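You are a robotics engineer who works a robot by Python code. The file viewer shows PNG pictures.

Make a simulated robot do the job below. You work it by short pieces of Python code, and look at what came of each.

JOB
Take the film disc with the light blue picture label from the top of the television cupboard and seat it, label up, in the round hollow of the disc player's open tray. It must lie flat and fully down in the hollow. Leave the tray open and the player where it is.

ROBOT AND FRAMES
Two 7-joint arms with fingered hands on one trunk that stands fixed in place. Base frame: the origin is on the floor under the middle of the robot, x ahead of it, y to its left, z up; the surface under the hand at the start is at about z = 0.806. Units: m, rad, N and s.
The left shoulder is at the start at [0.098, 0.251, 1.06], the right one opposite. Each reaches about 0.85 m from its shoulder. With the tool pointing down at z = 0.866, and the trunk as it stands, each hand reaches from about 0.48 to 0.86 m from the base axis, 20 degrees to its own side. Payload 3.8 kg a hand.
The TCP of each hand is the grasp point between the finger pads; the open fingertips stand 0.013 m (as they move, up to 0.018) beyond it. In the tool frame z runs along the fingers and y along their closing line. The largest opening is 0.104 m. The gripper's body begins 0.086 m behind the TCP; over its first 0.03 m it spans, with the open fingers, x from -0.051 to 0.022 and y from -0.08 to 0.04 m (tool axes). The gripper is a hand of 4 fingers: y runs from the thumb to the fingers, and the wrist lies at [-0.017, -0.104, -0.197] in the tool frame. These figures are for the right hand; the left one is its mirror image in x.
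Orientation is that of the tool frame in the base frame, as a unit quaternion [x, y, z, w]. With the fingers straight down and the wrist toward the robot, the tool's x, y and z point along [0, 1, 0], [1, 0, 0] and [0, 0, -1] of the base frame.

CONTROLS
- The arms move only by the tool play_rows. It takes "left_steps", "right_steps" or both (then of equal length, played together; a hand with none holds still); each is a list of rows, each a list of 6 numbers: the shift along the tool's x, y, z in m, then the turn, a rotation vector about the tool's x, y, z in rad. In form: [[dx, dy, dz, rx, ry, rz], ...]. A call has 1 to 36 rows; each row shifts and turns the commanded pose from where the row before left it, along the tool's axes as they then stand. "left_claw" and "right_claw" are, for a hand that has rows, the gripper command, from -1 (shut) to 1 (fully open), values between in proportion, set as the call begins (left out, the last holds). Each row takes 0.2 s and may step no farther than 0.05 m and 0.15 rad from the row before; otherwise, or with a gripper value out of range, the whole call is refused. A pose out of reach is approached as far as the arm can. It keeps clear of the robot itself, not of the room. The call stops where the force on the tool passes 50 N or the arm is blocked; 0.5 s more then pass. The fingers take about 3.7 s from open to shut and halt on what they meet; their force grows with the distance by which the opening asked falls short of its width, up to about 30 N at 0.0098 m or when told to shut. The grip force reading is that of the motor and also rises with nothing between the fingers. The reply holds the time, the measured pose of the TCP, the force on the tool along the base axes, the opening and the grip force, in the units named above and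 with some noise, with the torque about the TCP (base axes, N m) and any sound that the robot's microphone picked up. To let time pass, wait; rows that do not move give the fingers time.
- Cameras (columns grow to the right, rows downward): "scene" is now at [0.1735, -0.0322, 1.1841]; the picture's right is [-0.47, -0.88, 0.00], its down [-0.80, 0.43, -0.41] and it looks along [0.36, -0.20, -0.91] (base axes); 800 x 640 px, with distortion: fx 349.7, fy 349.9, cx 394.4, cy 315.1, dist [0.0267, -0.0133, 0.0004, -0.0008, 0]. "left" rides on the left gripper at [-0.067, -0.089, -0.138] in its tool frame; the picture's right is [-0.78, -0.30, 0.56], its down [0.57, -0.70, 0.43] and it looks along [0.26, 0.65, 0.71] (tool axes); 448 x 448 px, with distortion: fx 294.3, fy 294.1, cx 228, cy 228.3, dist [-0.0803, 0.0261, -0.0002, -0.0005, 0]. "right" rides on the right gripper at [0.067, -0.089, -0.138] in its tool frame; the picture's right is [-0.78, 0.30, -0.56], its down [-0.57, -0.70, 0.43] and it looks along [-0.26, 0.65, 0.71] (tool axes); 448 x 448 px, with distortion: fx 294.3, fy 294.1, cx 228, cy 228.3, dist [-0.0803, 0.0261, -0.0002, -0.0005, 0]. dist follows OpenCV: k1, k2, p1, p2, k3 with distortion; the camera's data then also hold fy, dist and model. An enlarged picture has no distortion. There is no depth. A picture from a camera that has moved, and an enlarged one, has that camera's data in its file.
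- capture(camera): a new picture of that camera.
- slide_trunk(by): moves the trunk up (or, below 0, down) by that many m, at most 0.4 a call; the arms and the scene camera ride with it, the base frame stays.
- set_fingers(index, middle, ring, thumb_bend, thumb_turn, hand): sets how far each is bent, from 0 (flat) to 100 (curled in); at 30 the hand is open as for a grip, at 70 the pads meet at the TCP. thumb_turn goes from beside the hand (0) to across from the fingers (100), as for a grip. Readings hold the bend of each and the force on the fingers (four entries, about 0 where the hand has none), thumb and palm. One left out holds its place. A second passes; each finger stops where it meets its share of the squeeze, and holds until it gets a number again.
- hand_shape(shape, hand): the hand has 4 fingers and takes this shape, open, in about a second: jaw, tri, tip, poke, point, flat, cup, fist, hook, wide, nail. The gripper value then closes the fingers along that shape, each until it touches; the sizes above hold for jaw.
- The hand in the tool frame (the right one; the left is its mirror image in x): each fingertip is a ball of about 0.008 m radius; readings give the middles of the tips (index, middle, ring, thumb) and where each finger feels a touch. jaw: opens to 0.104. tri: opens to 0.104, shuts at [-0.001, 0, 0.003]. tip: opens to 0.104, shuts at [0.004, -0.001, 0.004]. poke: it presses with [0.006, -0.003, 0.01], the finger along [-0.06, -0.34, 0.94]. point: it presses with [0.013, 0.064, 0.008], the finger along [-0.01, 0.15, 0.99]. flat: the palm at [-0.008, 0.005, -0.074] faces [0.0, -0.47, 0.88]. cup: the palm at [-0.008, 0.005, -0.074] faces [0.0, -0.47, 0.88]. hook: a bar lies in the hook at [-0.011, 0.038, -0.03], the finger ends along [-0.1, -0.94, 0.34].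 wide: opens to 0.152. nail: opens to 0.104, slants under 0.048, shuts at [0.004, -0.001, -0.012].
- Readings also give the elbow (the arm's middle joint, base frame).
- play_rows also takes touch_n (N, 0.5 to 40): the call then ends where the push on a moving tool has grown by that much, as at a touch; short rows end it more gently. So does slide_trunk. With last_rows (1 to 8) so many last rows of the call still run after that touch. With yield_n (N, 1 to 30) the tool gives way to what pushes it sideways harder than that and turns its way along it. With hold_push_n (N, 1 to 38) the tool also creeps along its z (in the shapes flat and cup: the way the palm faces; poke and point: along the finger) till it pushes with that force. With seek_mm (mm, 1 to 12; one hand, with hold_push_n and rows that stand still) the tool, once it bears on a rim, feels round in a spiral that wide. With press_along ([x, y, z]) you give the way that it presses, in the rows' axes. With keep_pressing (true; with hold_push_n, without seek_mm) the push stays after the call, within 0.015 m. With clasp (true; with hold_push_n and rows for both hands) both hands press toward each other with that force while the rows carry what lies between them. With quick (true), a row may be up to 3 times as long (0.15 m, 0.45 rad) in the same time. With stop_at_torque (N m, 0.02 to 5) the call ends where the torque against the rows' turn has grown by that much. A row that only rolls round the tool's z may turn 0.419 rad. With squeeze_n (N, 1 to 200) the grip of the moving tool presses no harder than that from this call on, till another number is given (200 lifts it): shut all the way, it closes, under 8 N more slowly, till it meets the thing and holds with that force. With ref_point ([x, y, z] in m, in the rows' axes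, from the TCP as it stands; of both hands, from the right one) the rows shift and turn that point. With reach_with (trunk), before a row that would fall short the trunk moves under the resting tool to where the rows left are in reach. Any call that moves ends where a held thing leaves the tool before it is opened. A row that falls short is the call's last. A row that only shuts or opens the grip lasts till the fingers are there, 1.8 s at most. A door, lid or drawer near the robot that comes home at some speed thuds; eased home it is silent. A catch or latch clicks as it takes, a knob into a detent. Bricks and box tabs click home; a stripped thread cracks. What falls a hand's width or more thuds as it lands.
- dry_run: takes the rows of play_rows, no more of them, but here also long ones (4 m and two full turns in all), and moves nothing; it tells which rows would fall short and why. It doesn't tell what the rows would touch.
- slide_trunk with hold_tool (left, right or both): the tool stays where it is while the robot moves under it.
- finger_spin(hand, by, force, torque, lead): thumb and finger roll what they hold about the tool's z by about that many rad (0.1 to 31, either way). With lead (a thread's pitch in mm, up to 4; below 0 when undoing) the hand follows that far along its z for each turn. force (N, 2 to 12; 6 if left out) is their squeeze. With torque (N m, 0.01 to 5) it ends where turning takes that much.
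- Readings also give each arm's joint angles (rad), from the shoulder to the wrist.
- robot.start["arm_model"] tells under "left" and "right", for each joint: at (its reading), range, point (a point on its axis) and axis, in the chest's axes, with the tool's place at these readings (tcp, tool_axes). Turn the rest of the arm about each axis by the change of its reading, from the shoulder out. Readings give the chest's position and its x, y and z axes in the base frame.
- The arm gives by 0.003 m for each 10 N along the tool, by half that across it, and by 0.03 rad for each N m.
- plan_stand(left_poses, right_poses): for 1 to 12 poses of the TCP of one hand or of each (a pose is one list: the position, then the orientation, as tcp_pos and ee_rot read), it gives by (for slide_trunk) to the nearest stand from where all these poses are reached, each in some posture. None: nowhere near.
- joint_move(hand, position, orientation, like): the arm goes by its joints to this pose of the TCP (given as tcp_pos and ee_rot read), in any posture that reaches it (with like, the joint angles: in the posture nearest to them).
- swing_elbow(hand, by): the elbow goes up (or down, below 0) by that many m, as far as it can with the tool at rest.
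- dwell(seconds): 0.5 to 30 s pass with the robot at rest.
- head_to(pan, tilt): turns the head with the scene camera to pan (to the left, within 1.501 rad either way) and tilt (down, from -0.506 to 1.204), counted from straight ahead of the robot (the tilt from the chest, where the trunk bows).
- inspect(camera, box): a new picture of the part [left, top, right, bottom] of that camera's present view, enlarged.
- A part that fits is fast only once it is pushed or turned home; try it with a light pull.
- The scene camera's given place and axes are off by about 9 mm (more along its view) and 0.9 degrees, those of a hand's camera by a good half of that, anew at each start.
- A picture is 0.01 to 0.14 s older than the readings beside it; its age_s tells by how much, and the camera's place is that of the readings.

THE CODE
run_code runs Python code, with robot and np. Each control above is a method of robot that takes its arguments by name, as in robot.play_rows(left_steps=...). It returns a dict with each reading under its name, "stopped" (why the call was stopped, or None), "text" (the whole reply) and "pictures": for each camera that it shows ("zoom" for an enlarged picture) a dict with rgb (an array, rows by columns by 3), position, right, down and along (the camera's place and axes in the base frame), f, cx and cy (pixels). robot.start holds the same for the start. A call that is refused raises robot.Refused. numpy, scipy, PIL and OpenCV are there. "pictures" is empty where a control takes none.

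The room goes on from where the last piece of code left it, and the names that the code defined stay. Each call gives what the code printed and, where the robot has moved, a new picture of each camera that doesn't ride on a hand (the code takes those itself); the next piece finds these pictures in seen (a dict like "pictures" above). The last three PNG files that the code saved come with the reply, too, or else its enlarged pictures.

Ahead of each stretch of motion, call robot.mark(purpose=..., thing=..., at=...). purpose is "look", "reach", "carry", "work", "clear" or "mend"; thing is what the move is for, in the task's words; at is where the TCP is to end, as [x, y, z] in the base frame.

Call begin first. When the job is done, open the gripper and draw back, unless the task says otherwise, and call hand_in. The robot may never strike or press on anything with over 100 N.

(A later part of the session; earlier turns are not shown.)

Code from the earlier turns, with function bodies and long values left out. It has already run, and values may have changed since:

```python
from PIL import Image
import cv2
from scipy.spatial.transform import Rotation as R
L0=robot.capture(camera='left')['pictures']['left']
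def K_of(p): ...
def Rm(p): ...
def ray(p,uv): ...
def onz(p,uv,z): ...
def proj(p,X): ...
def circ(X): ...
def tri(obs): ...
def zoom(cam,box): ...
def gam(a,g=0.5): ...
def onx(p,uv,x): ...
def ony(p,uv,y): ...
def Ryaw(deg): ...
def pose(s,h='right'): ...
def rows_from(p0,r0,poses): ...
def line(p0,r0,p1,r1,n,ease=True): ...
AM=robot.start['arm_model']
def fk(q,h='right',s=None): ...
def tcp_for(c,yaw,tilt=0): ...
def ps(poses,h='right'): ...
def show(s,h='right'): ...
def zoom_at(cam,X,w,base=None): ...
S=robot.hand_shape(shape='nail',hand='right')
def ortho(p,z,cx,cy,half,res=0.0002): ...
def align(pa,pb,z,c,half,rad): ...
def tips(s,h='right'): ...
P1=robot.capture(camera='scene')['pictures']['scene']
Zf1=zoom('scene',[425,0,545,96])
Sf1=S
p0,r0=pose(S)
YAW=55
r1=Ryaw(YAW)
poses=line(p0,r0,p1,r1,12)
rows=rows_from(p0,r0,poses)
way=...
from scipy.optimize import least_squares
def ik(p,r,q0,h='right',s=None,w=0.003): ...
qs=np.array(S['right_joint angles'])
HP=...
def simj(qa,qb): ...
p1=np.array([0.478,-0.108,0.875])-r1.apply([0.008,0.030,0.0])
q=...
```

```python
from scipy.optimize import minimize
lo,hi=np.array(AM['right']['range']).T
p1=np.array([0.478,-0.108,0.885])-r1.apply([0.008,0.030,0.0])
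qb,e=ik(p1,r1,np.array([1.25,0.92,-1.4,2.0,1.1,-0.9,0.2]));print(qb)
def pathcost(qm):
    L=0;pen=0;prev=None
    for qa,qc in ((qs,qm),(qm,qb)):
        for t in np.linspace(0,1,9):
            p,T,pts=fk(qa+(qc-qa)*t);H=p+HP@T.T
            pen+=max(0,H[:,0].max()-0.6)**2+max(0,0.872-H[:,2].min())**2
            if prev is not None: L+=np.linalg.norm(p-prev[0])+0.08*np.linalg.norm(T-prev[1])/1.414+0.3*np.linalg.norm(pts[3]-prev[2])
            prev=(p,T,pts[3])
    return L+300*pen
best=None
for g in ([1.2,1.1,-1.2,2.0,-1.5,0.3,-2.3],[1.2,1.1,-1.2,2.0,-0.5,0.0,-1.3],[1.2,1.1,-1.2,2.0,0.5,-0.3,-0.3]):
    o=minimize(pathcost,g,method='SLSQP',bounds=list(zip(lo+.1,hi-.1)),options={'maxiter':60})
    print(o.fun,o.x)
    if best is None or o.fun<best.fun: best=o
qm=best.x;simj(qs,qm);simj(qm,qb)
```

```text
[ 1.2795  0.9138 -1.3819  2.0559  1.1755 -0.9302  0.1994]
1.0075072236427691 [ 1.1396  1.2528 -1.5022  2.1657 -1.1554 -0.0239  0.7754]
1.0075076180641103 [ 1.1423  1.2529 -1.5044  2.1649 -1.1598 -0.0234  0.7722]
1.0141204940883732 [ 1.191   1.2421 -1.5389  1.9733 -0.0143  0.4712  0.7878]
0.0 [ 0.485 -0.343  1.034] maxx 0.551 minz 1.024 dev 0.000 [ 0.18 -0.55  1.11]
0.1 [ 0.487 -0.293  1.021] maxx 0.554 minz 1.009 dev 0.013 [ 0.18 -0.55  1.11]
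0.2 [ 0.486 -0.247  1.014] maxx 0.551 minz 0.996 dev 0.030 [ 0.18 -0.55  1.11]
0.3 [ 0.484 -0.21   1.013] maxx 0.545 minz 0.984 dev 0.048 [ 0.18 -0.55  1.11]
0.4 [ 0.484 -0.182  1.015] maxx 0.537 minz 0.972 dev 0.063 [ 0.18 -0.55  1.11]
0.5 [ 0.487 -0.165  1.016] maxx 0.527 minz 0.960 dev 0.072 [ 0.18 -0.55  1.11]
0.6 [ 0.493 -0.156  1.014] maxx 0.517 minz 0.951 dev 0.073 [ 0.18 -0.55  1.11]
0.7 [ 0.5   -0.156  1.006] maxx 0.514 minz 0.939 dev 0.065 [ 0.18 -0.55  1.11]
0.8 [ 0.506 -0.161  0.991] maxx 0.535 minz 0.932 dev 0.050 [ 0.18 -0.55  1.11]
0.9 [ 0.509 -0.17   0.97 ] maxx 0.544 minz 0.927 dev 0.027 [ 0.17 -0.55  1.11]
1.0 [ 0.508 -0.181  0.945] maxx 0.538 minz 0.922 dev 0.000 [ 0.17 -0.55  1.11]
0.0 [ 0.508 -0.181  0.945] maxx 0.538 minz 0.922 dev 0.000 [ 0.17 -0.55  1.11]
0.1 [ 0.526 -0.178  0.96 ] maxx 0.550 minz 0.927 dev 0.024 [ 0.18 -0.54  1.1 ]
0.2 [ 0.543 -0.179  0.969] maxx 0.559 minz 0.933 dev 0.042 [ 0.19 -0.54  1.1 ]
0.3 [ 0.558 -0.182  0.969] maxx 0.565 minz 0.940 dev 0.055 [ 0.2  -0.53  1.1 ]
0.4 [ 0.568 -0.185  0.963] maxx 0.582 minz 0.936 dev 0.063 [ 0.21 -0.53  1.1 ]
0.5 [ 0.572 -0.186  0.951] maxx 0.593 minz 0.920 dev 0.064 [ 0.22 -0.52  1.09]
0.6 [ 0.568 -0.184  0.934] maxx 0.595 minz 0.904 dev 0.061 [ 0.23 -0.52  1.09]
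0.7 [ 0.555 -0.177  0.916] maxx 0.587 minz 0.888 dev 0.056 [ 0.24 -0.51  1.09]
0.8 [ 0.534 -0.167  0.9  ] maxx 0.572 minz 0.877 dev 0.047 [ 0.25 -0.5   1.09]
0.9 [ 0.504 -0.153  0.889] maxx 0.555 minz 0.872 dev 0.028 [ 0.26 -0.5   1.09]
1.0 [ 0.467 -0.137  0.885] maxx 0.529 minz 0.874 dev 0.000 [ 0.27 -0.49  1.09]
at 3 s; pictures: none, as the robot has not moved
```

```python
def pathcost3(x,verbose=False):
    L=np.zeros(3);pen=0;prev=None
    Q=[qs]+list(np.reshape(x,(-1,7)))+[qb]
    for qa,qc in zip(Q[:-1],Q[1:]):
        for t in np.linspace(0,1,7):
            p,T,pts=fk(qa+(qc-qa)*t);H=p+HP@T.T
            pen+=max(0,H[:,0].max()-0.6)**2+max(0,0.872-H[:,2].min())**2
            if prev is not None: L+=[np.linalg.norm(p-prev[0]),np.linalg.norm(T-prev[1])/1.414,np.linalg.norm(pts[3]-prev[2])]
            prev=(p,T,pts[3])
    if verbose: print(L)
    return L@[1,0.1,0.2]+300*pen
pathcost3([],True);pathcost3(qm,True)
g=[1.2,1.1,-1.4,2.0,-2,0.1,-2.6,1.2,1.1,-1.4,2.0,1.1,-0.1,0.3]
o=minimize(pathcost3,g,method='SLSQP',bounds=list(zip(lo+.1,hi-.1))*2,options={'maxiter':60})
pathcost3(o.x,True);qm1,qm2=o.x[:7],o.x[7:];print(qm1,qm2)
simj(qs,qm1);simj(qm1,qm2);simj(qm2,qb)
```

```text
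[0.8081 5.8212 0.1066]
[0.4911 5.9203 0.1211]
[0.2913 5.9078 0.1762]
[ 1.3846  1.2742 -1.814   2.1779 -1.8613  0.0826  0.0243] [ 1.6922  1.2291 -2.0646  2.198   1.2638  0.0732 -0.9703]
0.0 [ 0.485 -0.343  1.034] maxx 0.551 minz 1.024 dev 0.000 [ 0.18 -0.55  1.11]
0.1 [ 0.494 -0.306  1.02 ] maxx 0.562 minz 1.010 dev 0.011 [ 0.18 -0.55  1.11]
0.2 [ 0.5   -0.272  1.007] maxx 0.567 minz 0.997 dev 0.018 [ 0.18 -0.55  1.11]
0.3 [ 0.502 -0.241  0.997] maxx 0.568 minz 0.983 dev 0.024 [ 0.18 -0.55  1.12]
0.4 [ 0.501 -0.215  0.988] maxx 0.566 minz 0.968 dev 0.027 [ 0.18 -0.55  1.12]
0.5 [ 0.5   -0.194  0.981] maxx 0.560 minz 0.953 dev 0.029 [ 0.18 -0.55  1.12]
0.6 [ 0.497 -0.179  0.975] maxx 0.552 minz 0.932 dev 0.029 [ 0.18 -0.55  1.12]
0.7 [ 0.494 -0.169  0.969] maxx 0.541 minz 0.914 dev 0.026 [ 0.18 -0.55  1.12]
0.8 [ 0.49  -0.165  0.962] maxx 0.528 minz 0.900 dev 0.021 [ 0.18 -0.55  1.13]
0.9 [ 0.486 -0.166  0.953] maxx 0.514 minz 0.892 dev 0.012 [ 0.18 -0.55  1.13]
1.0 [ 0.481 -0.17   0.943] maxx 0.498 minz 0.876 dev 0.000 [ 0.18 -0.55  1.13]
0.0 [ 0.481 -0.17   0.943] maxx 0.498 minz 0.876 dev 0.000 [ 0.18 -0.55  1.13]
0.1 [ 0.481 -0.17   0.943] maxx 0.496 minz 0.876 dev 0.001 [ 0.18 -0.55  1.13]
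0.2 [ 0.482 -0.169  0.943] maxx 0.506 minz 0.880 dev 0.001 [ 0.18 -0.55  1.13]
0.3 [ 0.482 -0.168  0.942] maxx 0.513 minz 0.885 dev 0.002 [ 0.18 -0.55  1.14]
0.4 [ 0.482 -0.168  0.943] maxx 0.519 minz 0.891 dev 0.002 [ 0.18 -0.55  1.14]
0.5 [ 0.482 -0.167  0.943] maxx 0.522 minz 0.898 dev 0.003 [ 0.19 -0.55  1.14]
0.6 [ 0.482 -0.167  0.942] maxx 0.523 minz 0.906 dev 0.003 [ 0.19 -0.55  1.15]
0.7 [ 0.482 -0.167  0.942] maxx 0.521 minz 0.915 dev 0.003 [ 0.19 -0.55  1.15]
0.8 [ 0.481 -0.167  0.941] maxx 0.517 minz 0.924 dev 0.002 [ 0.19 -0.55  1.15]
0.9 [ 0.48  -0.167  0.94 ] maxx 0.510 minz 0.928 dev 0.001 [ 0.19 -0.55  1.16]
1.0 [ 0.479 -0.167  0.939] maxx 0.500 minz 0.917 dev 0.000 [ 0.19 -0.55  1.16]
0.0 [ 0.479 -0.167  0.939] maxx 0.500 minz 0.917 dev 0.000 [ 0.19 -0.55  1.16]
0.1 [ 0.478 -0.161  0.927] maxx 0.496 minz 0.904 dev 0.002 [ 0.2  -0.54  1.16]
0.2 [ 0.477 -0.157  0.917] maxx 0.490 minz 0.894 dev 0.003 [ 0.21 -0.54  1.15]
0.3 [ 0.476 -0.153  0.909] maxx 0.484 minz 0.885 dev 0.004 [ 0.22 -0.53  1.15]
0.4 [ 0.475 -0.149  0.902] maxx 0.488 minz 0.878 dev 0.005 [ 0.23 -0.53  1.14]
0.5 [ 0.474 -0.146  0.896] maxx 0.496 minz 0.874 dev 0.005 [ 0.24 -0.52  1.13]
0.6 [ 0.473 -0.144  0.892] maxx 0.504 minz 0.871 dev 0.005 [ 0.24 -0.51  1.13]
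0.7 [ 0.472 -0.142  0.889] maxx 0.511 minz 0.870 dev 0.004 [ 0.25 -0.51  1.12]
0.8 [ 0.47  -0.14   0.886] maxx 0.518 minz 0.870 dev 0.003 [ 0.26 -0.5   1.11]
0.9 [ 0.469 -0.138  0.885] maxx 0.524 minz 0.872 dev 0.002 [ 0.26 -0.49  1.1 ]
1.0 [ 0.467 -0.137  0.885] maxx 0.529 minz 0.874 dev 0.000 [ 0.27 -0.49  1.09]
at 3 s; pictures: none, as the robot has not moved
```

```python
def tcp_forL(c,yaw,tilt=0):
    r=Ryaw(yaw)*R.from_euler('x',tilt,degrees=True);return np.array(c)-r.apply([-0.008,0.031,0.0]),r
pl,rl=pose(S,'left')
def chest(dz):  # dz from the start height
    a=0.214-dz*0.0995/0.11;x=0.0817-dz*0.0355/0.11
    return {'chest position':[x,0,1.0628+dz],'chest axes':[[np.cos(a),0,-np.sin(a)],[0,1,0],[np.sin(a),0,np.cos(a)]]}
for Y0,y1,y2,y3 in ((-55,-55,-45,-30),(-75,-75,-60,-40),(-90,-90,-70,-40),(-40,-50,-45,-30)):
    w=[tcp_forL([0.478,-0.108,0.85],Y0),tcp_forL([0.478,-0.108,0.81],Y0),tcp_forL([0.478,-0.108,0.83],Y0),tcp_forL([0.34,-0.11,0.83],y1),tcp_forL([0.335,-0.12,0.72],y2),tcp_forL([0.36,-0.15,0.57],y3),tcp_forL([0.49,-0.16,0.54],-25),tcp_forL([0.49,-0.16,0.51],-25)]
    print(Y0,y1,y2,y3,robot.dry_run(left_steps=rows_from(pl,rl,w))['text'].split('\n')[0])
    print('   ',ps(w,'left'),[ps([a],'left') for a in w])
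for dz in (0.11,0,-0.1,-0.2):
    q=np.array(S['left_joint angles']);print('dz',dz)
    for p,r in w:
        q,e=ik(p,r,q,'left',chest(dz));pts=fk(q,'left',chest(dz))[2];print('   ',q.round(2),round(e,4),pts[3].round(3),pts[5].round(3))
```

```text
-55 -55 -45 -30 left hand would fall short: row 7, 8 (row 7: the arm would meet the robot's body; short by 0.037 m and 0.017 rad; the last pose is in reach with the trunk moved by -0.1 m; with reach_with the robot looks for a place from which the rows are in reach)
    by: None ['by: 0.0', 'by: 0.0', 'by: 0.0', 'by: 0.0', 'by: 0.0', 'by: -0.1', 'by: -0.2', 'by: -0.2']
-75 -75 -60 -40 left hand would fall short: row 7, 8 (row 7: the arm would meet the robot's body; short by 0.039 m and 0.07 rad; the last pose is in reach with the trunk moved by -0.1 m; with reach_with the robot looks for a place from which the rows are in reach)
    by: None ['by: 0.0', 'by: 0.0', 'by: 0.0', 'by: 0.0', 'by: 0.0', 'by: -0.1', 'by: -0.2', 'by: -0.2']
-90 -90 -70 -40 left hand would fall short: row 7, 8 (row 7: the arm would meet the robot's body; short by 0.044 m and 0.087 rad; the last pose is in reach with the trunk moved by -0.1 m; with reach_with the robot looks for a place from which the rows are in reach)
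    by: -0.1 ['by: -0.1', 'by: -0.1', 'by: -0.1', 'by: 0.0', 'by: 0.0', 'by: -0.1', 'by: -0.2', 'by: -0.2']
-40 -50 -45 -30 left hand would fall short: row 7, 8 (row 7: the arm would meet the robot's body; short by 0.04 m and 0.035 rad; the last pose is in reach with the trunk moved by -0.1 m; with reach_with the robot looks for a place from which the rows are in reach)
    by: None ['by: 0.0', 'by: 0.0', 'by: 0.0', 'by: 0.0', 'by: 0.0', 'by: -0.1', 'by: -0.2', 'by: -0.2']
dz 0.11
    [ 0.92  0.14 -1.13  1.79  0.47 -1.41  0.6 ] 0.0 [0.303 0.27  0.956] [ 0.39  -0.002  1.047]
    [ 0.86  0.15 -1.17  1.73  0.42 -1.31  0.59] 0.0 [0.29  0.273 0.943] [ 0.39  -0.002  1.007]
    [ 0.89  0.15 -1.15  1.77  0.44 -1.36  0.59] 0.0 [0.297 0.272 0.949] [ 0.39  -0.002  1.027]
    [ 0.77  0.21 -1.3   2.13  0.35 -1.5   0.66] 0.0 [0.264 0.29  0.921] [0.272 0.01  1.027]
    [ 0.61  0.21 -1.42  1.89  0.11 -1.25  0.75] 0.0 [0.22  0.289 0.891] [ 0.257 -0.007  0.917]
    [ 0.47 -0.04 -1.44  1.19 -0.22 -0.91  1.08] 0.0001 [0.178 0.208 0.872] [ 0.255 -0.061  0.767]
    [ 0.73 -0.4  -1.52  0.31  0.02 -0.45  1.15] 0.0096 [0.228 0.098 0.94 ] [ 0.373 -0.073  0.742]
    [ 0.7  -0.4  -1.57  0.26 -0.04 -0.38  1.25] 0.0295 [0.221 0.098 0.935] [ 0.363 -0.061  0.725]
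dz 0
    [ 1.14  0.06 -1.02  1.99  0.58 -1.74  0.68] 0.0 [0.366 0.245 0.88 ] [ 0.39  -0.002  1.047]
    [ 1.08  0.1  -1.08  1.97  0.52 -1.65  0.67] 0.0 [0.352 0.257 0.861] [ 0.39  -0.002  1.007]
    [ 1.11  0.08 -1.05  1.98  0.55 -1.7   0.67] 0.0 [0.359 0.251 0.87 ] [ 0.39  -0.002  1.027]
    [ 1.03  0.04 -1.2   2.33  0.52 -1.88  0.8 ] 0.0 [0.339 0.238 0.846] [0.272 0.01  1.027]
    [ 0.87  0.14 -1.43  2.2   0.23 -1.63  0.86] 0.0 [0.297 0.268 0.806] [ 0.257 -0.007  0.917]
    [ 0.69  0.05 -1.56  1.69 -0.09 -1.33  1.12] 0.0 [0.247 0.238 0.773] [ 0.255 -0.061  0.767]
    [ 0.83 -0.08 -1.43  1.22  0.05 -1.05  1.06] 0.0 [0.285 0.196 0.802] [ 0.378 -0.08   0.737]
    [ 0.8  -0.11 -1.45  1.1   0.02 -0.95  1.08] 0.0 [0.277 0.186 0.799] [ 0.378 -0.08   0.707]
dz -0.1
    [ 1.41 -0.07 -0.89  2.04  0.73 -2.01  0.77] 0.0 [0.423 0.205 0.833] [ 0.39  -0.002  1.047]
    [ 1.33 -0.02 -0.96  2.07  0.67 -1.93  0.76] 0.0 [0.413 0.22  0.807] [ 0.39  -0.002  1.007]
    [ 1.37 -0.05 -0.92  2.06  0.7  -1.97  0.77] 0.0 [0.419 0.213 0.82 ] [ 0.39  -0.002  1.027]
    [ 1.51 -0.08 -1.11  2.37  0.93 -2.01  1.15] 0.0 [0.432 0.198 0.858] [0.272 0.01  1.027]
    [ 1.36  0.   -1.47  2.36  0.58 -1.85  1.24] 0.0 [0.411 0.223 0.802] [ 0.257 -0.007  0.917]
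    [ 1.15 -0.02 -1.77  1.99  0.2  -1.65  1.43] 0.0 [0.367 0.215 0.742] [ 0.255 -0.061  0.767]
    [ 1.23 -0.01 -1.65  1.62  0.3  -1.35  1.32] 0.0 [0.384 0.218 0.763] [ 0.378 -0.08   0.737]
    [ 1.19 -0.02 -1.69  1.55  0.26 -1.28  1.33] 0.0 [0.376 0.215 0.752] [ 0.378 -0.08   0.707]
dz -0.2
    [ 1.89 -0.06 -0.86  1.98  1.11 -2.01  1.01] 0.0001 [0.481 0.209 0.854] [ 0.39  -0.002  1.047]
    [ 1.81 -0.03 -0.94  2.05  1.05 -1.97  1.03] 0.0 [0.481 0.219 0.826] [ 0.39  -0.002  1.007]
    [ 1.85 -0.05 -0.9   2.01  1.08 -1.99  1.02] 0.0 [0.481 0.214 0.84 ] [ 0.39  -0.002  1.027]
    [ 1.98 -0.17 -0.92  2.27  1.32 -2.01  1.36] 0.0 [0.474 0.175 0.88 ] [0.272 0.01  1.027]
    [ 1.82 -0.15 -1.28  2.4   1.02 -1.93  1.53] 0.0 [0.473 0.177 0.822] [ 0.257 -0.007  0.917]
    [ 1.63 -0.19 -1.76  2.18  0.6  -1.82  1.76] 0.0 [0.453 0.163 0.751] [ 0.255 -0.061  0.767]
    [ 1.66 -0.05 -1.73  1.88  0.6  -1.51  1.56] 0.0 [0.465 0.205 0.759] [ 0.378 -0.08   0.737]
    [ 1.62 -0.06 -1.79  1.84  0.54 -1.46  1.57] 0.0 [0.46  0.205 0.744] [ 0.378 -0.08   0.707]
at 3 s; pictures: scene
```

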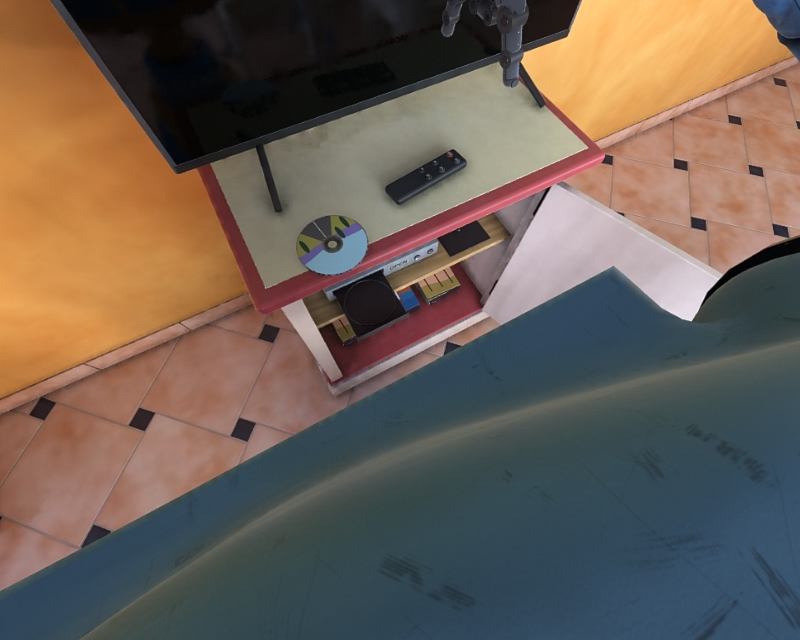

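```python
tv=onx(P1,[(175,173),(52,0)],0.682);print('tv edge',tv, onx(L0,[(311,249),(64,0)],0.682))
YAW=-80
r1=Ryaw(YAW);p1=np.array([0.478,-0.106,0.85])-r1.apply([-0.008,0.030,0.0])
poses=line(pl,rl,p1,r1,13)
rows=rows_from(pl,rl,poses)
print(np.linalg.norm(np.array(rows)[:,:3],axis=1).max(),np.linalg.norm(np.array(rows)[:,3:],axis=1).max())
d=robot.dry_run(left_steps=rows);print(d['text'])
assert d['text'].startswith('every') and abs(tv[0,1]-tv[1,1])<0.015
robot.mark(purpose='reach',thing='film disc with the light blue picture label',at=[0.48,-0.075,0.81])
S=robot.hand_shape(shape='nail',hand='left')
Sopen=S;Lopen=zoom('left',[80,170,340,430])
S=robot.play_rows(left_steps=rows,left_claw=-0.08);show(S,'left')
CP,CR=p1.copy(),r1
print(CP,CR.as_quat())
def mark_tips(p,s,g=.6):
    im=gam(p['rgb'],g).copy()
    for uv in proj(p,tips(s,'left')[[0,3]]): cv2.circle(im,tuple(int(round(v)) for v in uv),2,(255,0,0),-1)
    return im
S2=S
Z2=zoom_at('scene',CP+[0,-0.01,-0.01],130);L2=robot.capture(camera='left')['pictures']['left']
Image.fromarray(mark_tips(Z2,S)).resize((1600,1280),Image.LANCZOS).save('a.png')
Image.fromarray(mark_tips(L2,S,.8)).resize((1344,1344),Image.LANCZOS).save('b.png')
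```

```text
tv edge [[0.682  0.0677 0.8734]
 [0.682  0.066  1.1011]] [[0.682  0.0718 0.8695]
 [0.682  0.0745 1.1697]]
0.035543962527247494 0.1340974423338527
every row is in reach
left fingertips at the last pose, as now bent (base frame): [[0.478, -0.134, 0.849], [0.501, -0.131, 0.848], [0.524, -0.127, 0.852], [0.469, -0.015, 0.85]]
t 7.8 stopped None
  left_tcp_pos [0.4787, -0.0736, 0.8506]
  left_ee_rot [0.996, 0.09, -0.002, -0.001]
  left_ft_force [-0.7, 0.2, 0.1]
  left_torque [0.01, 0.0, 0.01]
  left_finger_gap 0.0483
  left_grip_force 0.1
  left_shape nail
  left_bend [61.0, 93.0, 95.0, 40.0, 100.0]
  left_finger forces [0.0, 0.0, 0.1, 0.0, 0.0, 0.0]
  left_fingertips [[-0.0104, 0.0311, -0.0117], [0.0108, -0.0027, -0.0444], [0.0298, -0.0075, -0.0527], [-0.001, -0.0316, -0.013]]
  left_joint angles [1.033, 0.194, -1.089, 1.564, 1.079, -1.213, -0.281]
  left_elbow [0.3255, 0.2857, 0.9872]
  left joints allow a turn about the tool's z of [1.396, -1.92]
  trunk travel left (down, up) [-0.324, 0.432]
  chest position [0.0458, -0.0008, 1.1731]
[ 0.4807 -0.0751  0.85  ] [0.9962 0.0872 0.     0.    ]
at 8 s; pictures: scene, a.png, b.png
```

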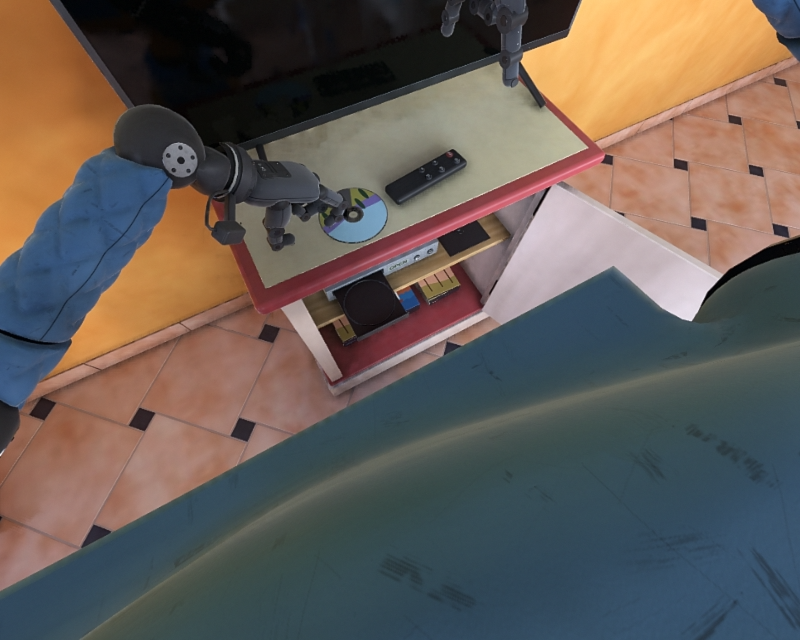

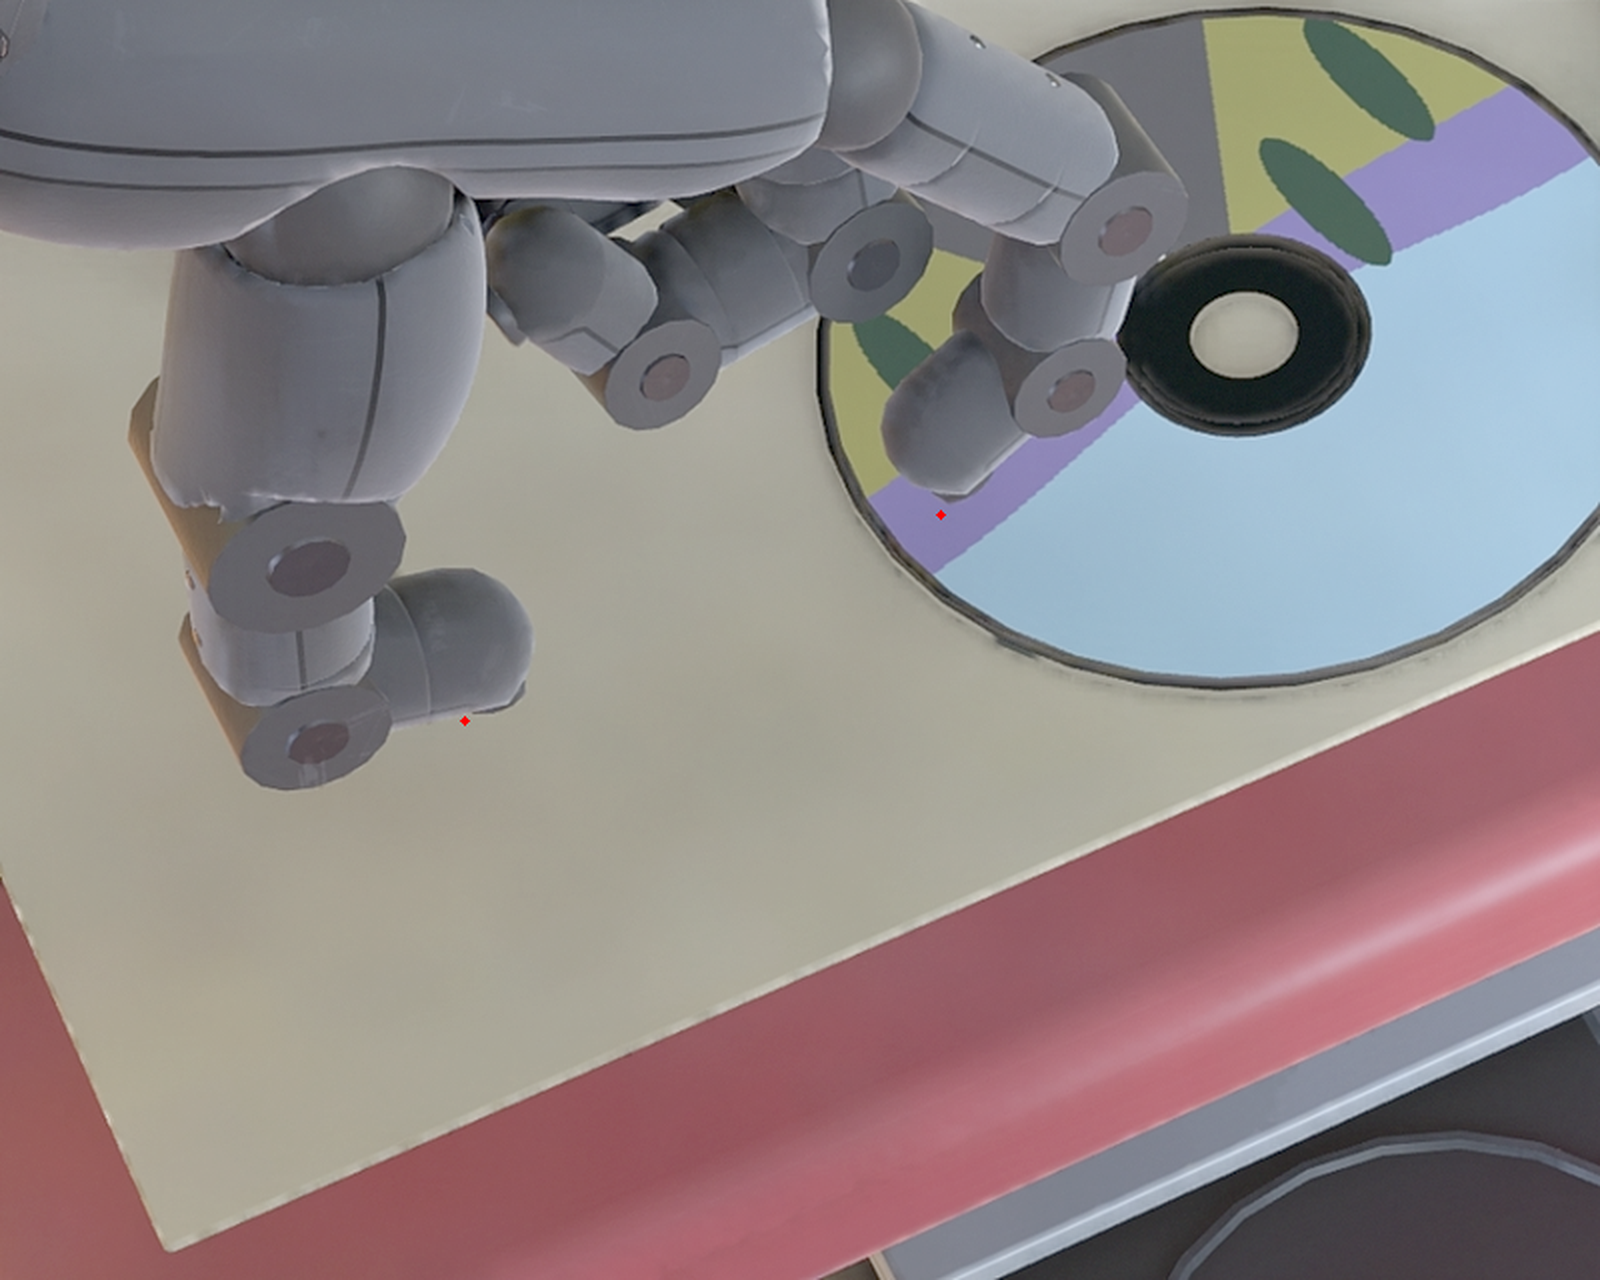

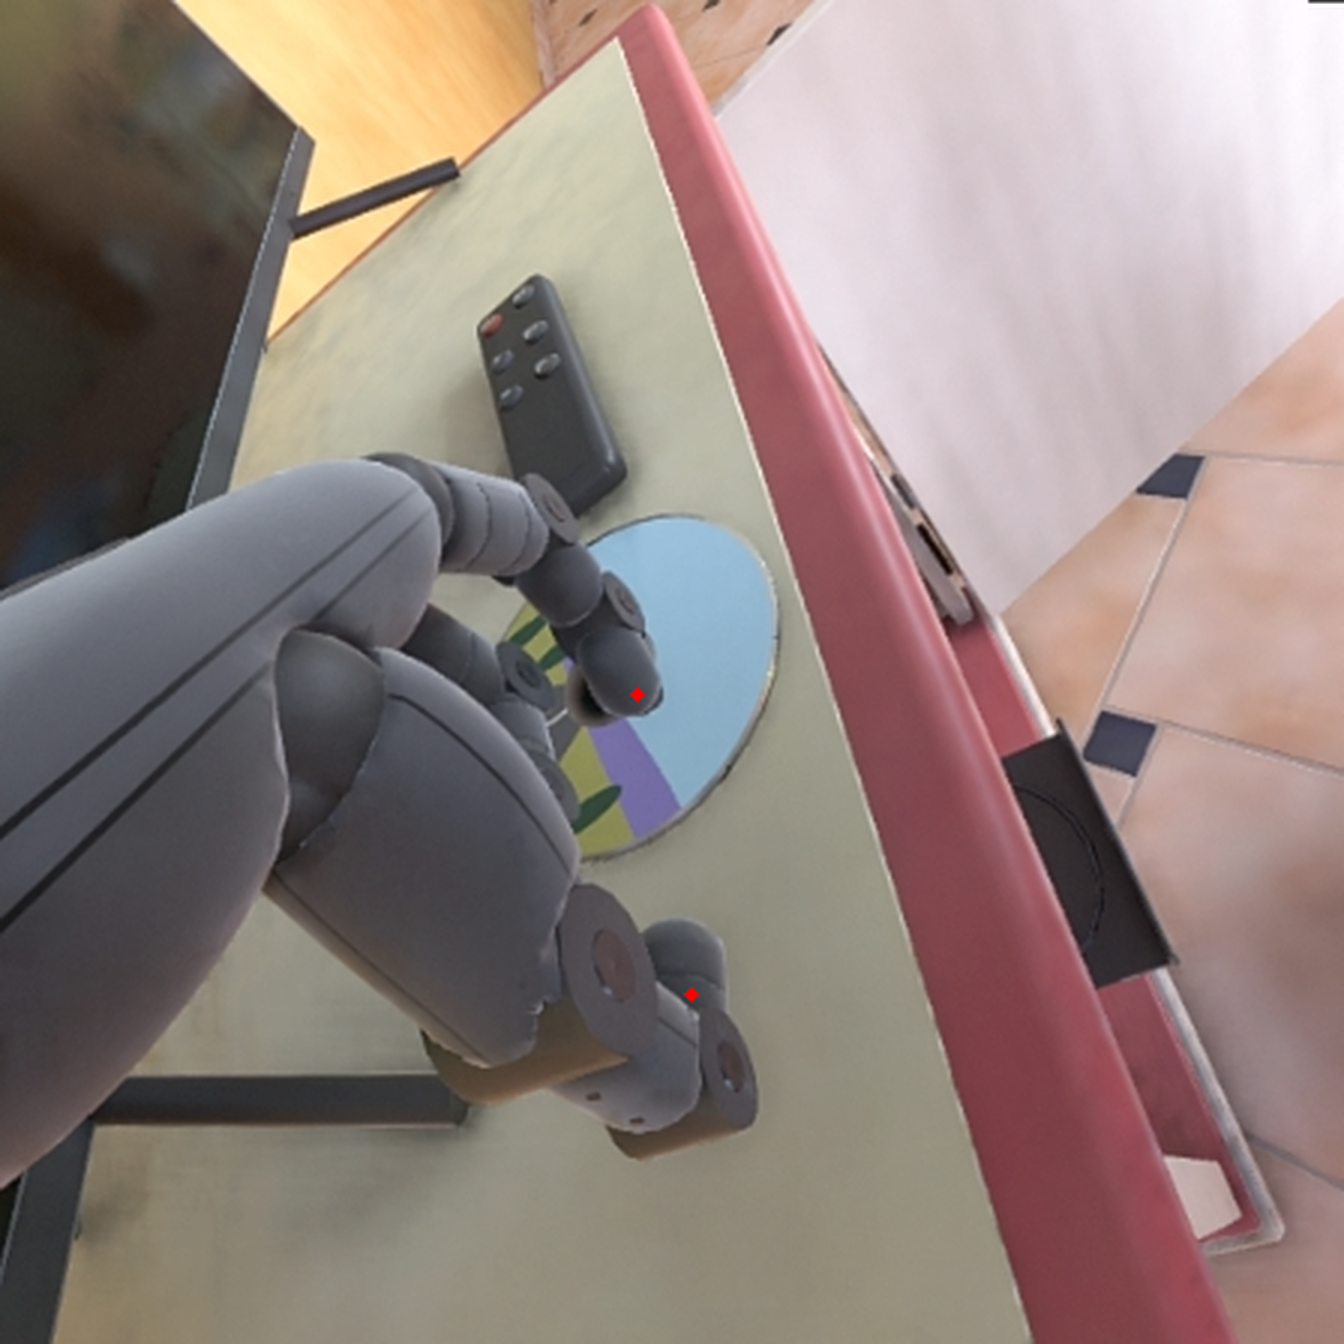

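```python
print(S['text'][-600:])
P2=robot.capture(camera='scene')['pictures']['scene']
print(onz(P2,[(353,214)],0.814))
Z2d=zoom_at('scene',onz(P2,[(345,214)],0.814)[0],130,P2)
Z2f=zoom('scene',[260,190,350,262])
L2d=zoom('left',[150,160,290,300]);L2t=zoom('left',[185,290,285,390]);L2i=zoom('left',[165,175,240,250])
Image.fromarray(gam(Z2d['rgb'],.7)).resize((1600,1280),Image.LANCZOS).save('a.png')
Image.fromarray(gam(L2d['rgb'],.8)).resize((1344,1344),Image.LANCZOS).save('b.png')
Image.fromarray(np.hstack([mark_tips(L2t,S),mark_tips(L2i,S)])).resize((1792,896),Image.LANCZOS).save('c.png')
```

```text
ht_bend: [32.0, 93.0, 95.0, 30.0, 98.0]
right_finger forces: [0.0, 0.0, 0.1, 0.0, 0.0, 0.0]
right_fingertips: [[0.0119, 0.0576, 0.0029], [-0.0115, -0.0044, -0.0449], [-0.0305, -0.0065, -0.0534], [0.0004, -0.0604, 0.0014]]
right_joint angles: [1.014, 1.201, -0.583, 2.171, -2.037, 1.534, -2.377]
right_elbow: [0.1816, -0.541, 1.11]
left joints allow a turn about the tool's z of: [1.396, -1.92]
trunk travel left (down, up): [-0.324, 0.432]
chest position: [0.0458, -0.0008, 1.1731]
chest axes: [[0.9935, 0.0001, -0.1139], [0.0, 1.0, 0.0012], [0.1139, -0.0012, 0.9935]]
head pan, tilt: [-0.494, 1.141]
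[[ 0.5221 -0.1646  0.814 ]]
at 8 s; pictures: a.png, b.png, c.png
```

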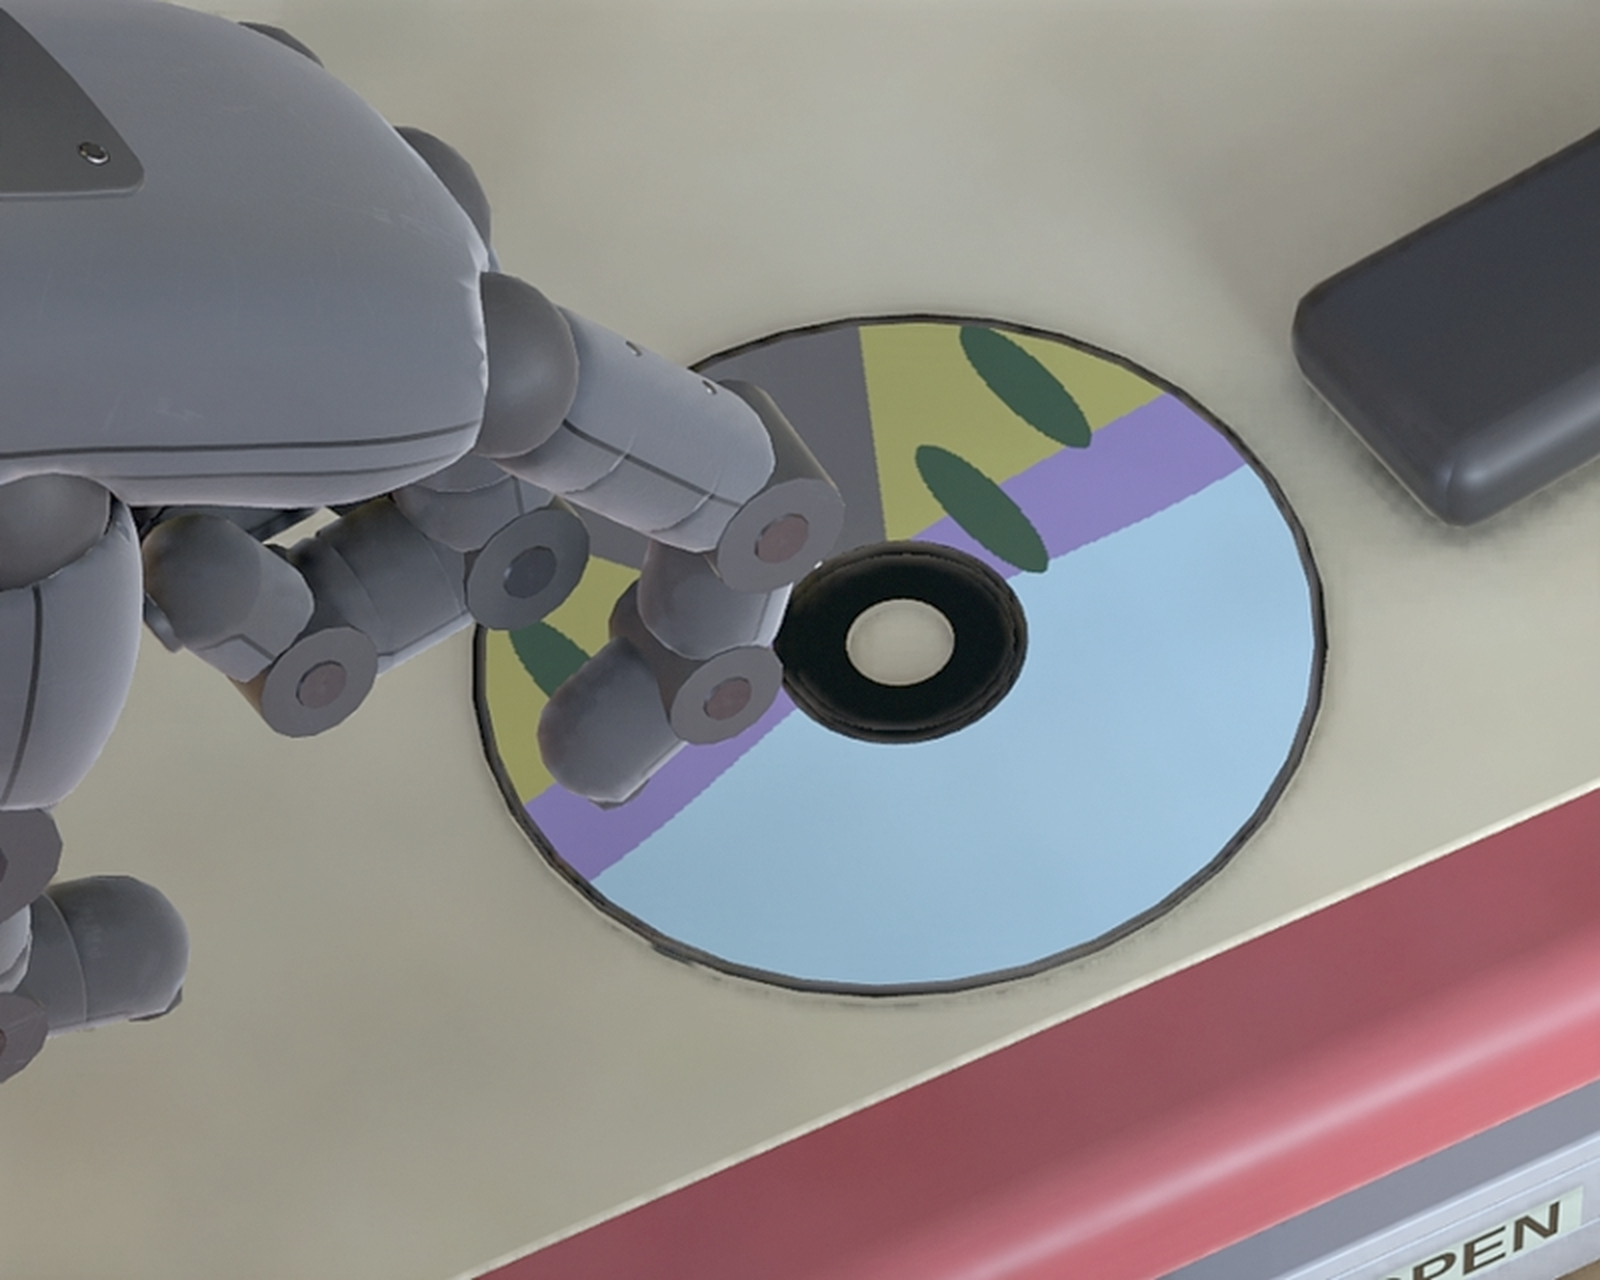

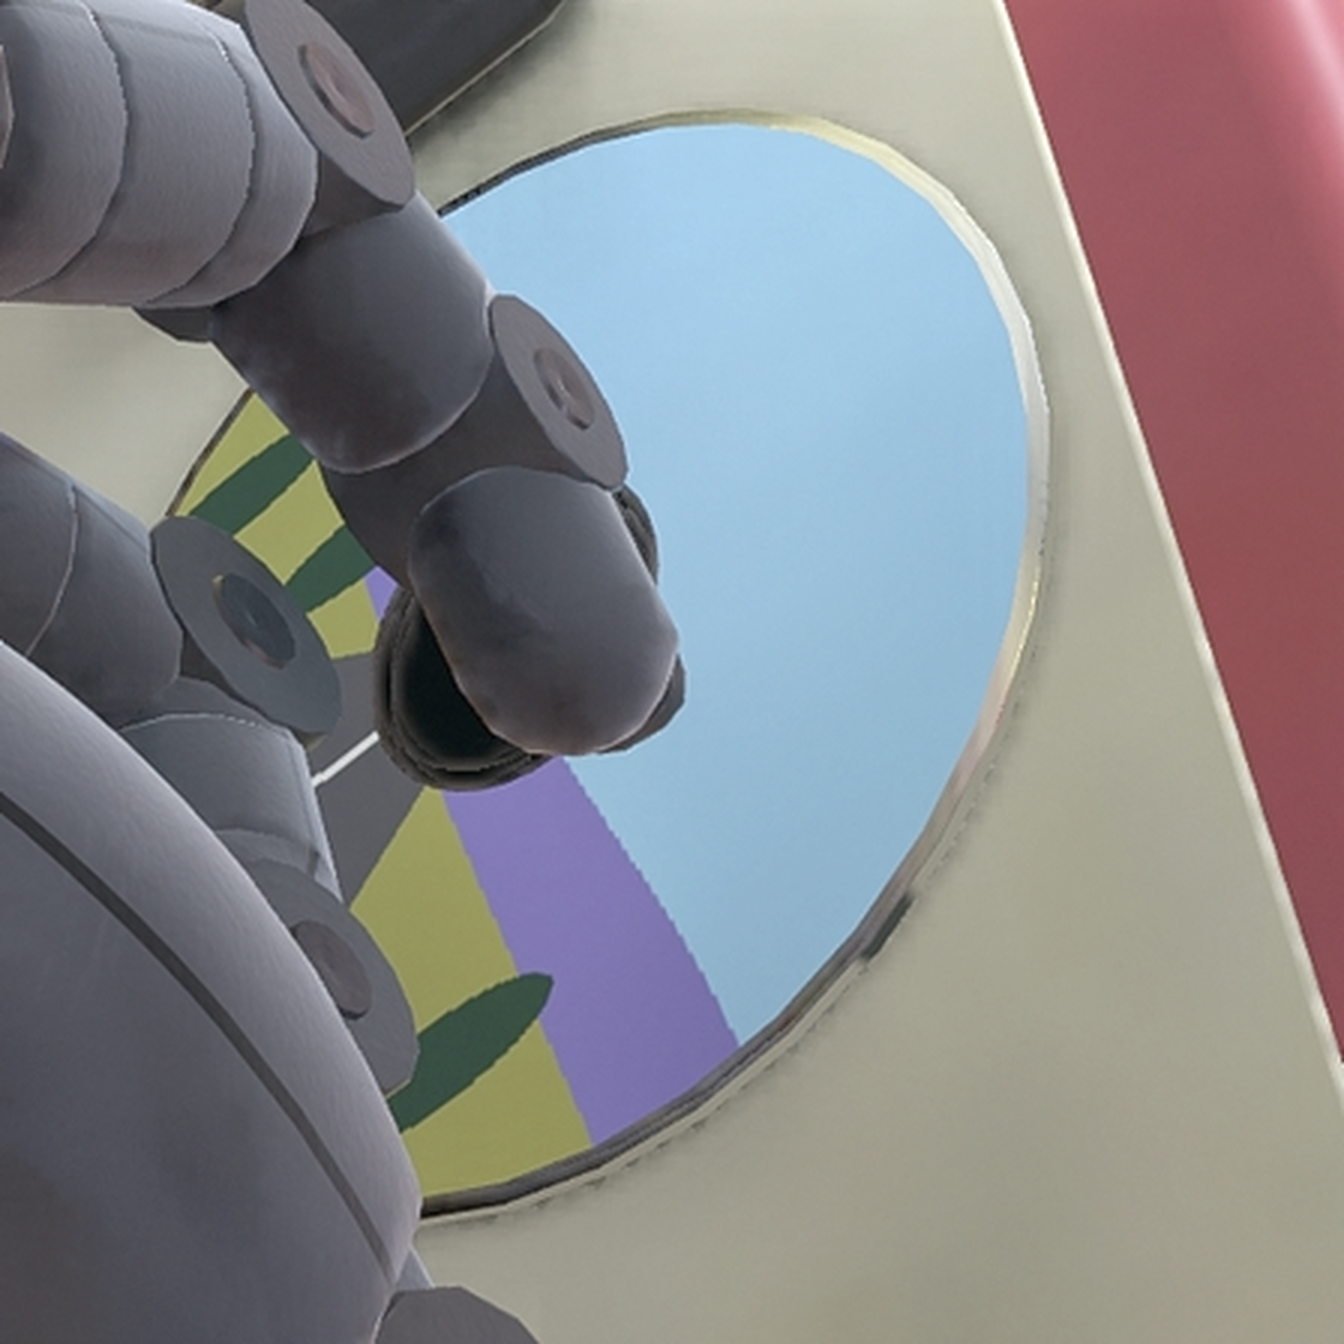

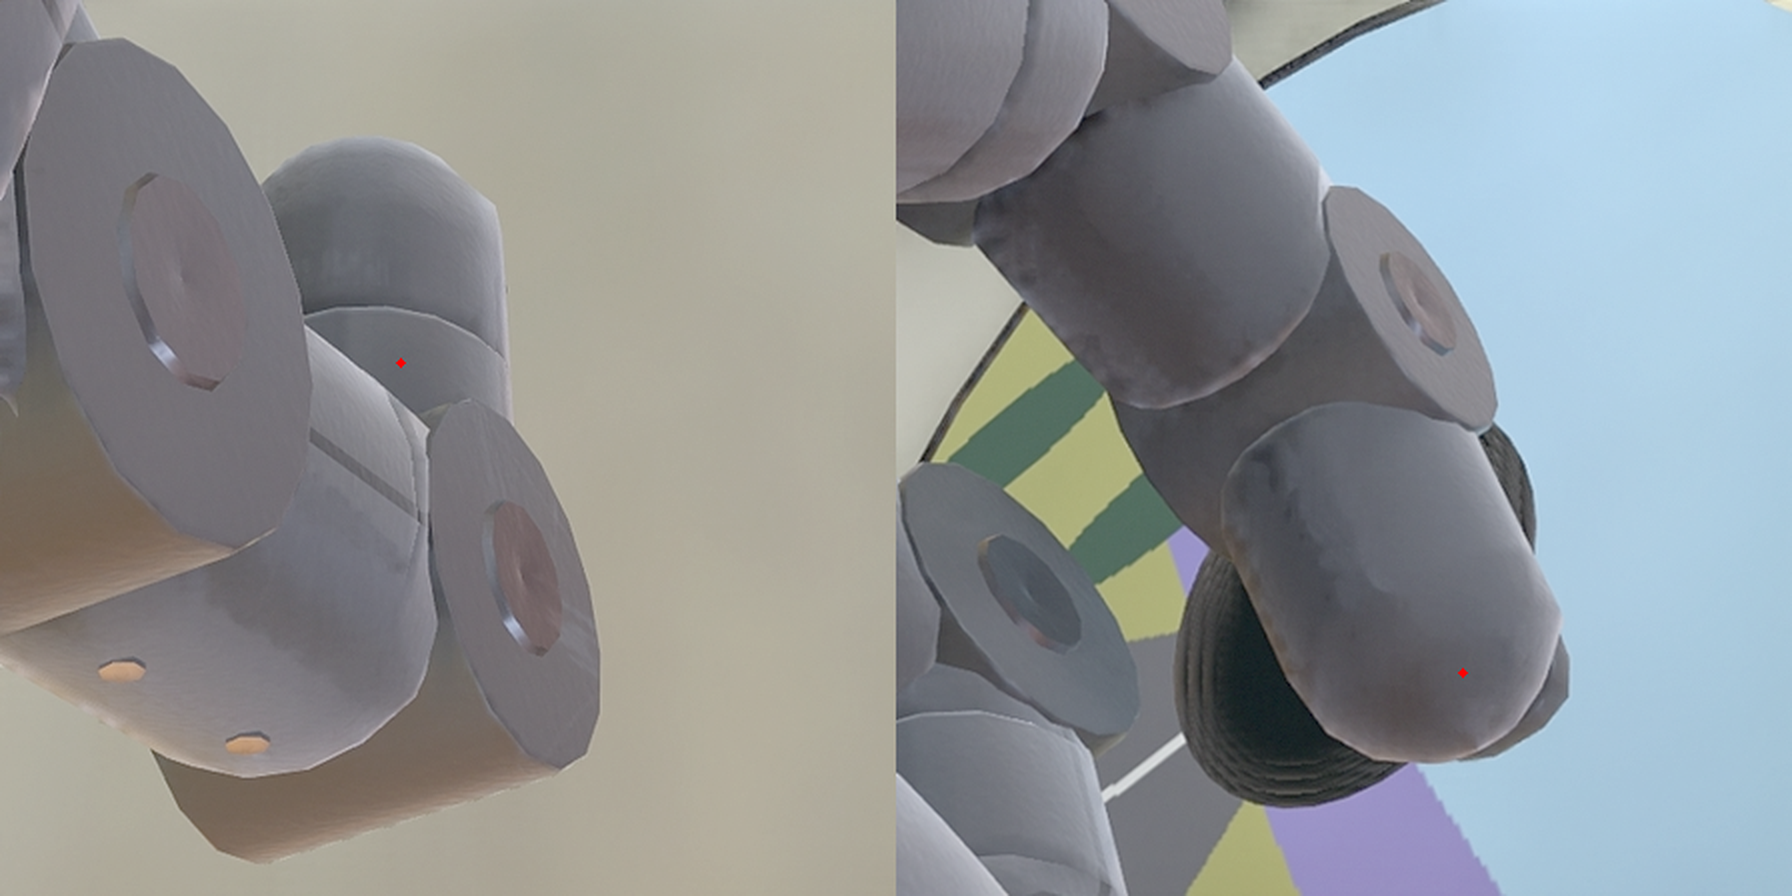

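```python
Z2r=zoom('scene',[370,120,500,224]);L2r=zoom('left',[135,75,235,175]);L2y=zoom('left',[310,230,420,340])
Image.fromarray(gam(Z2r['rgb'],.7)).save('a.png')
Image.fromarray(np.hstack([gam(L2r['rgb'],.7),gam(L2y['rgb'],.5)])).resize((1792,896),Image.LANCZOS).save('b.png')
Image.fromarray(mark_tips(Lopen,Sopen)).resize((1344,1344),Image.LANCZOS).save('c.png')
```

```text
at 8 s; pictures: a.png, b.png, c.png
```

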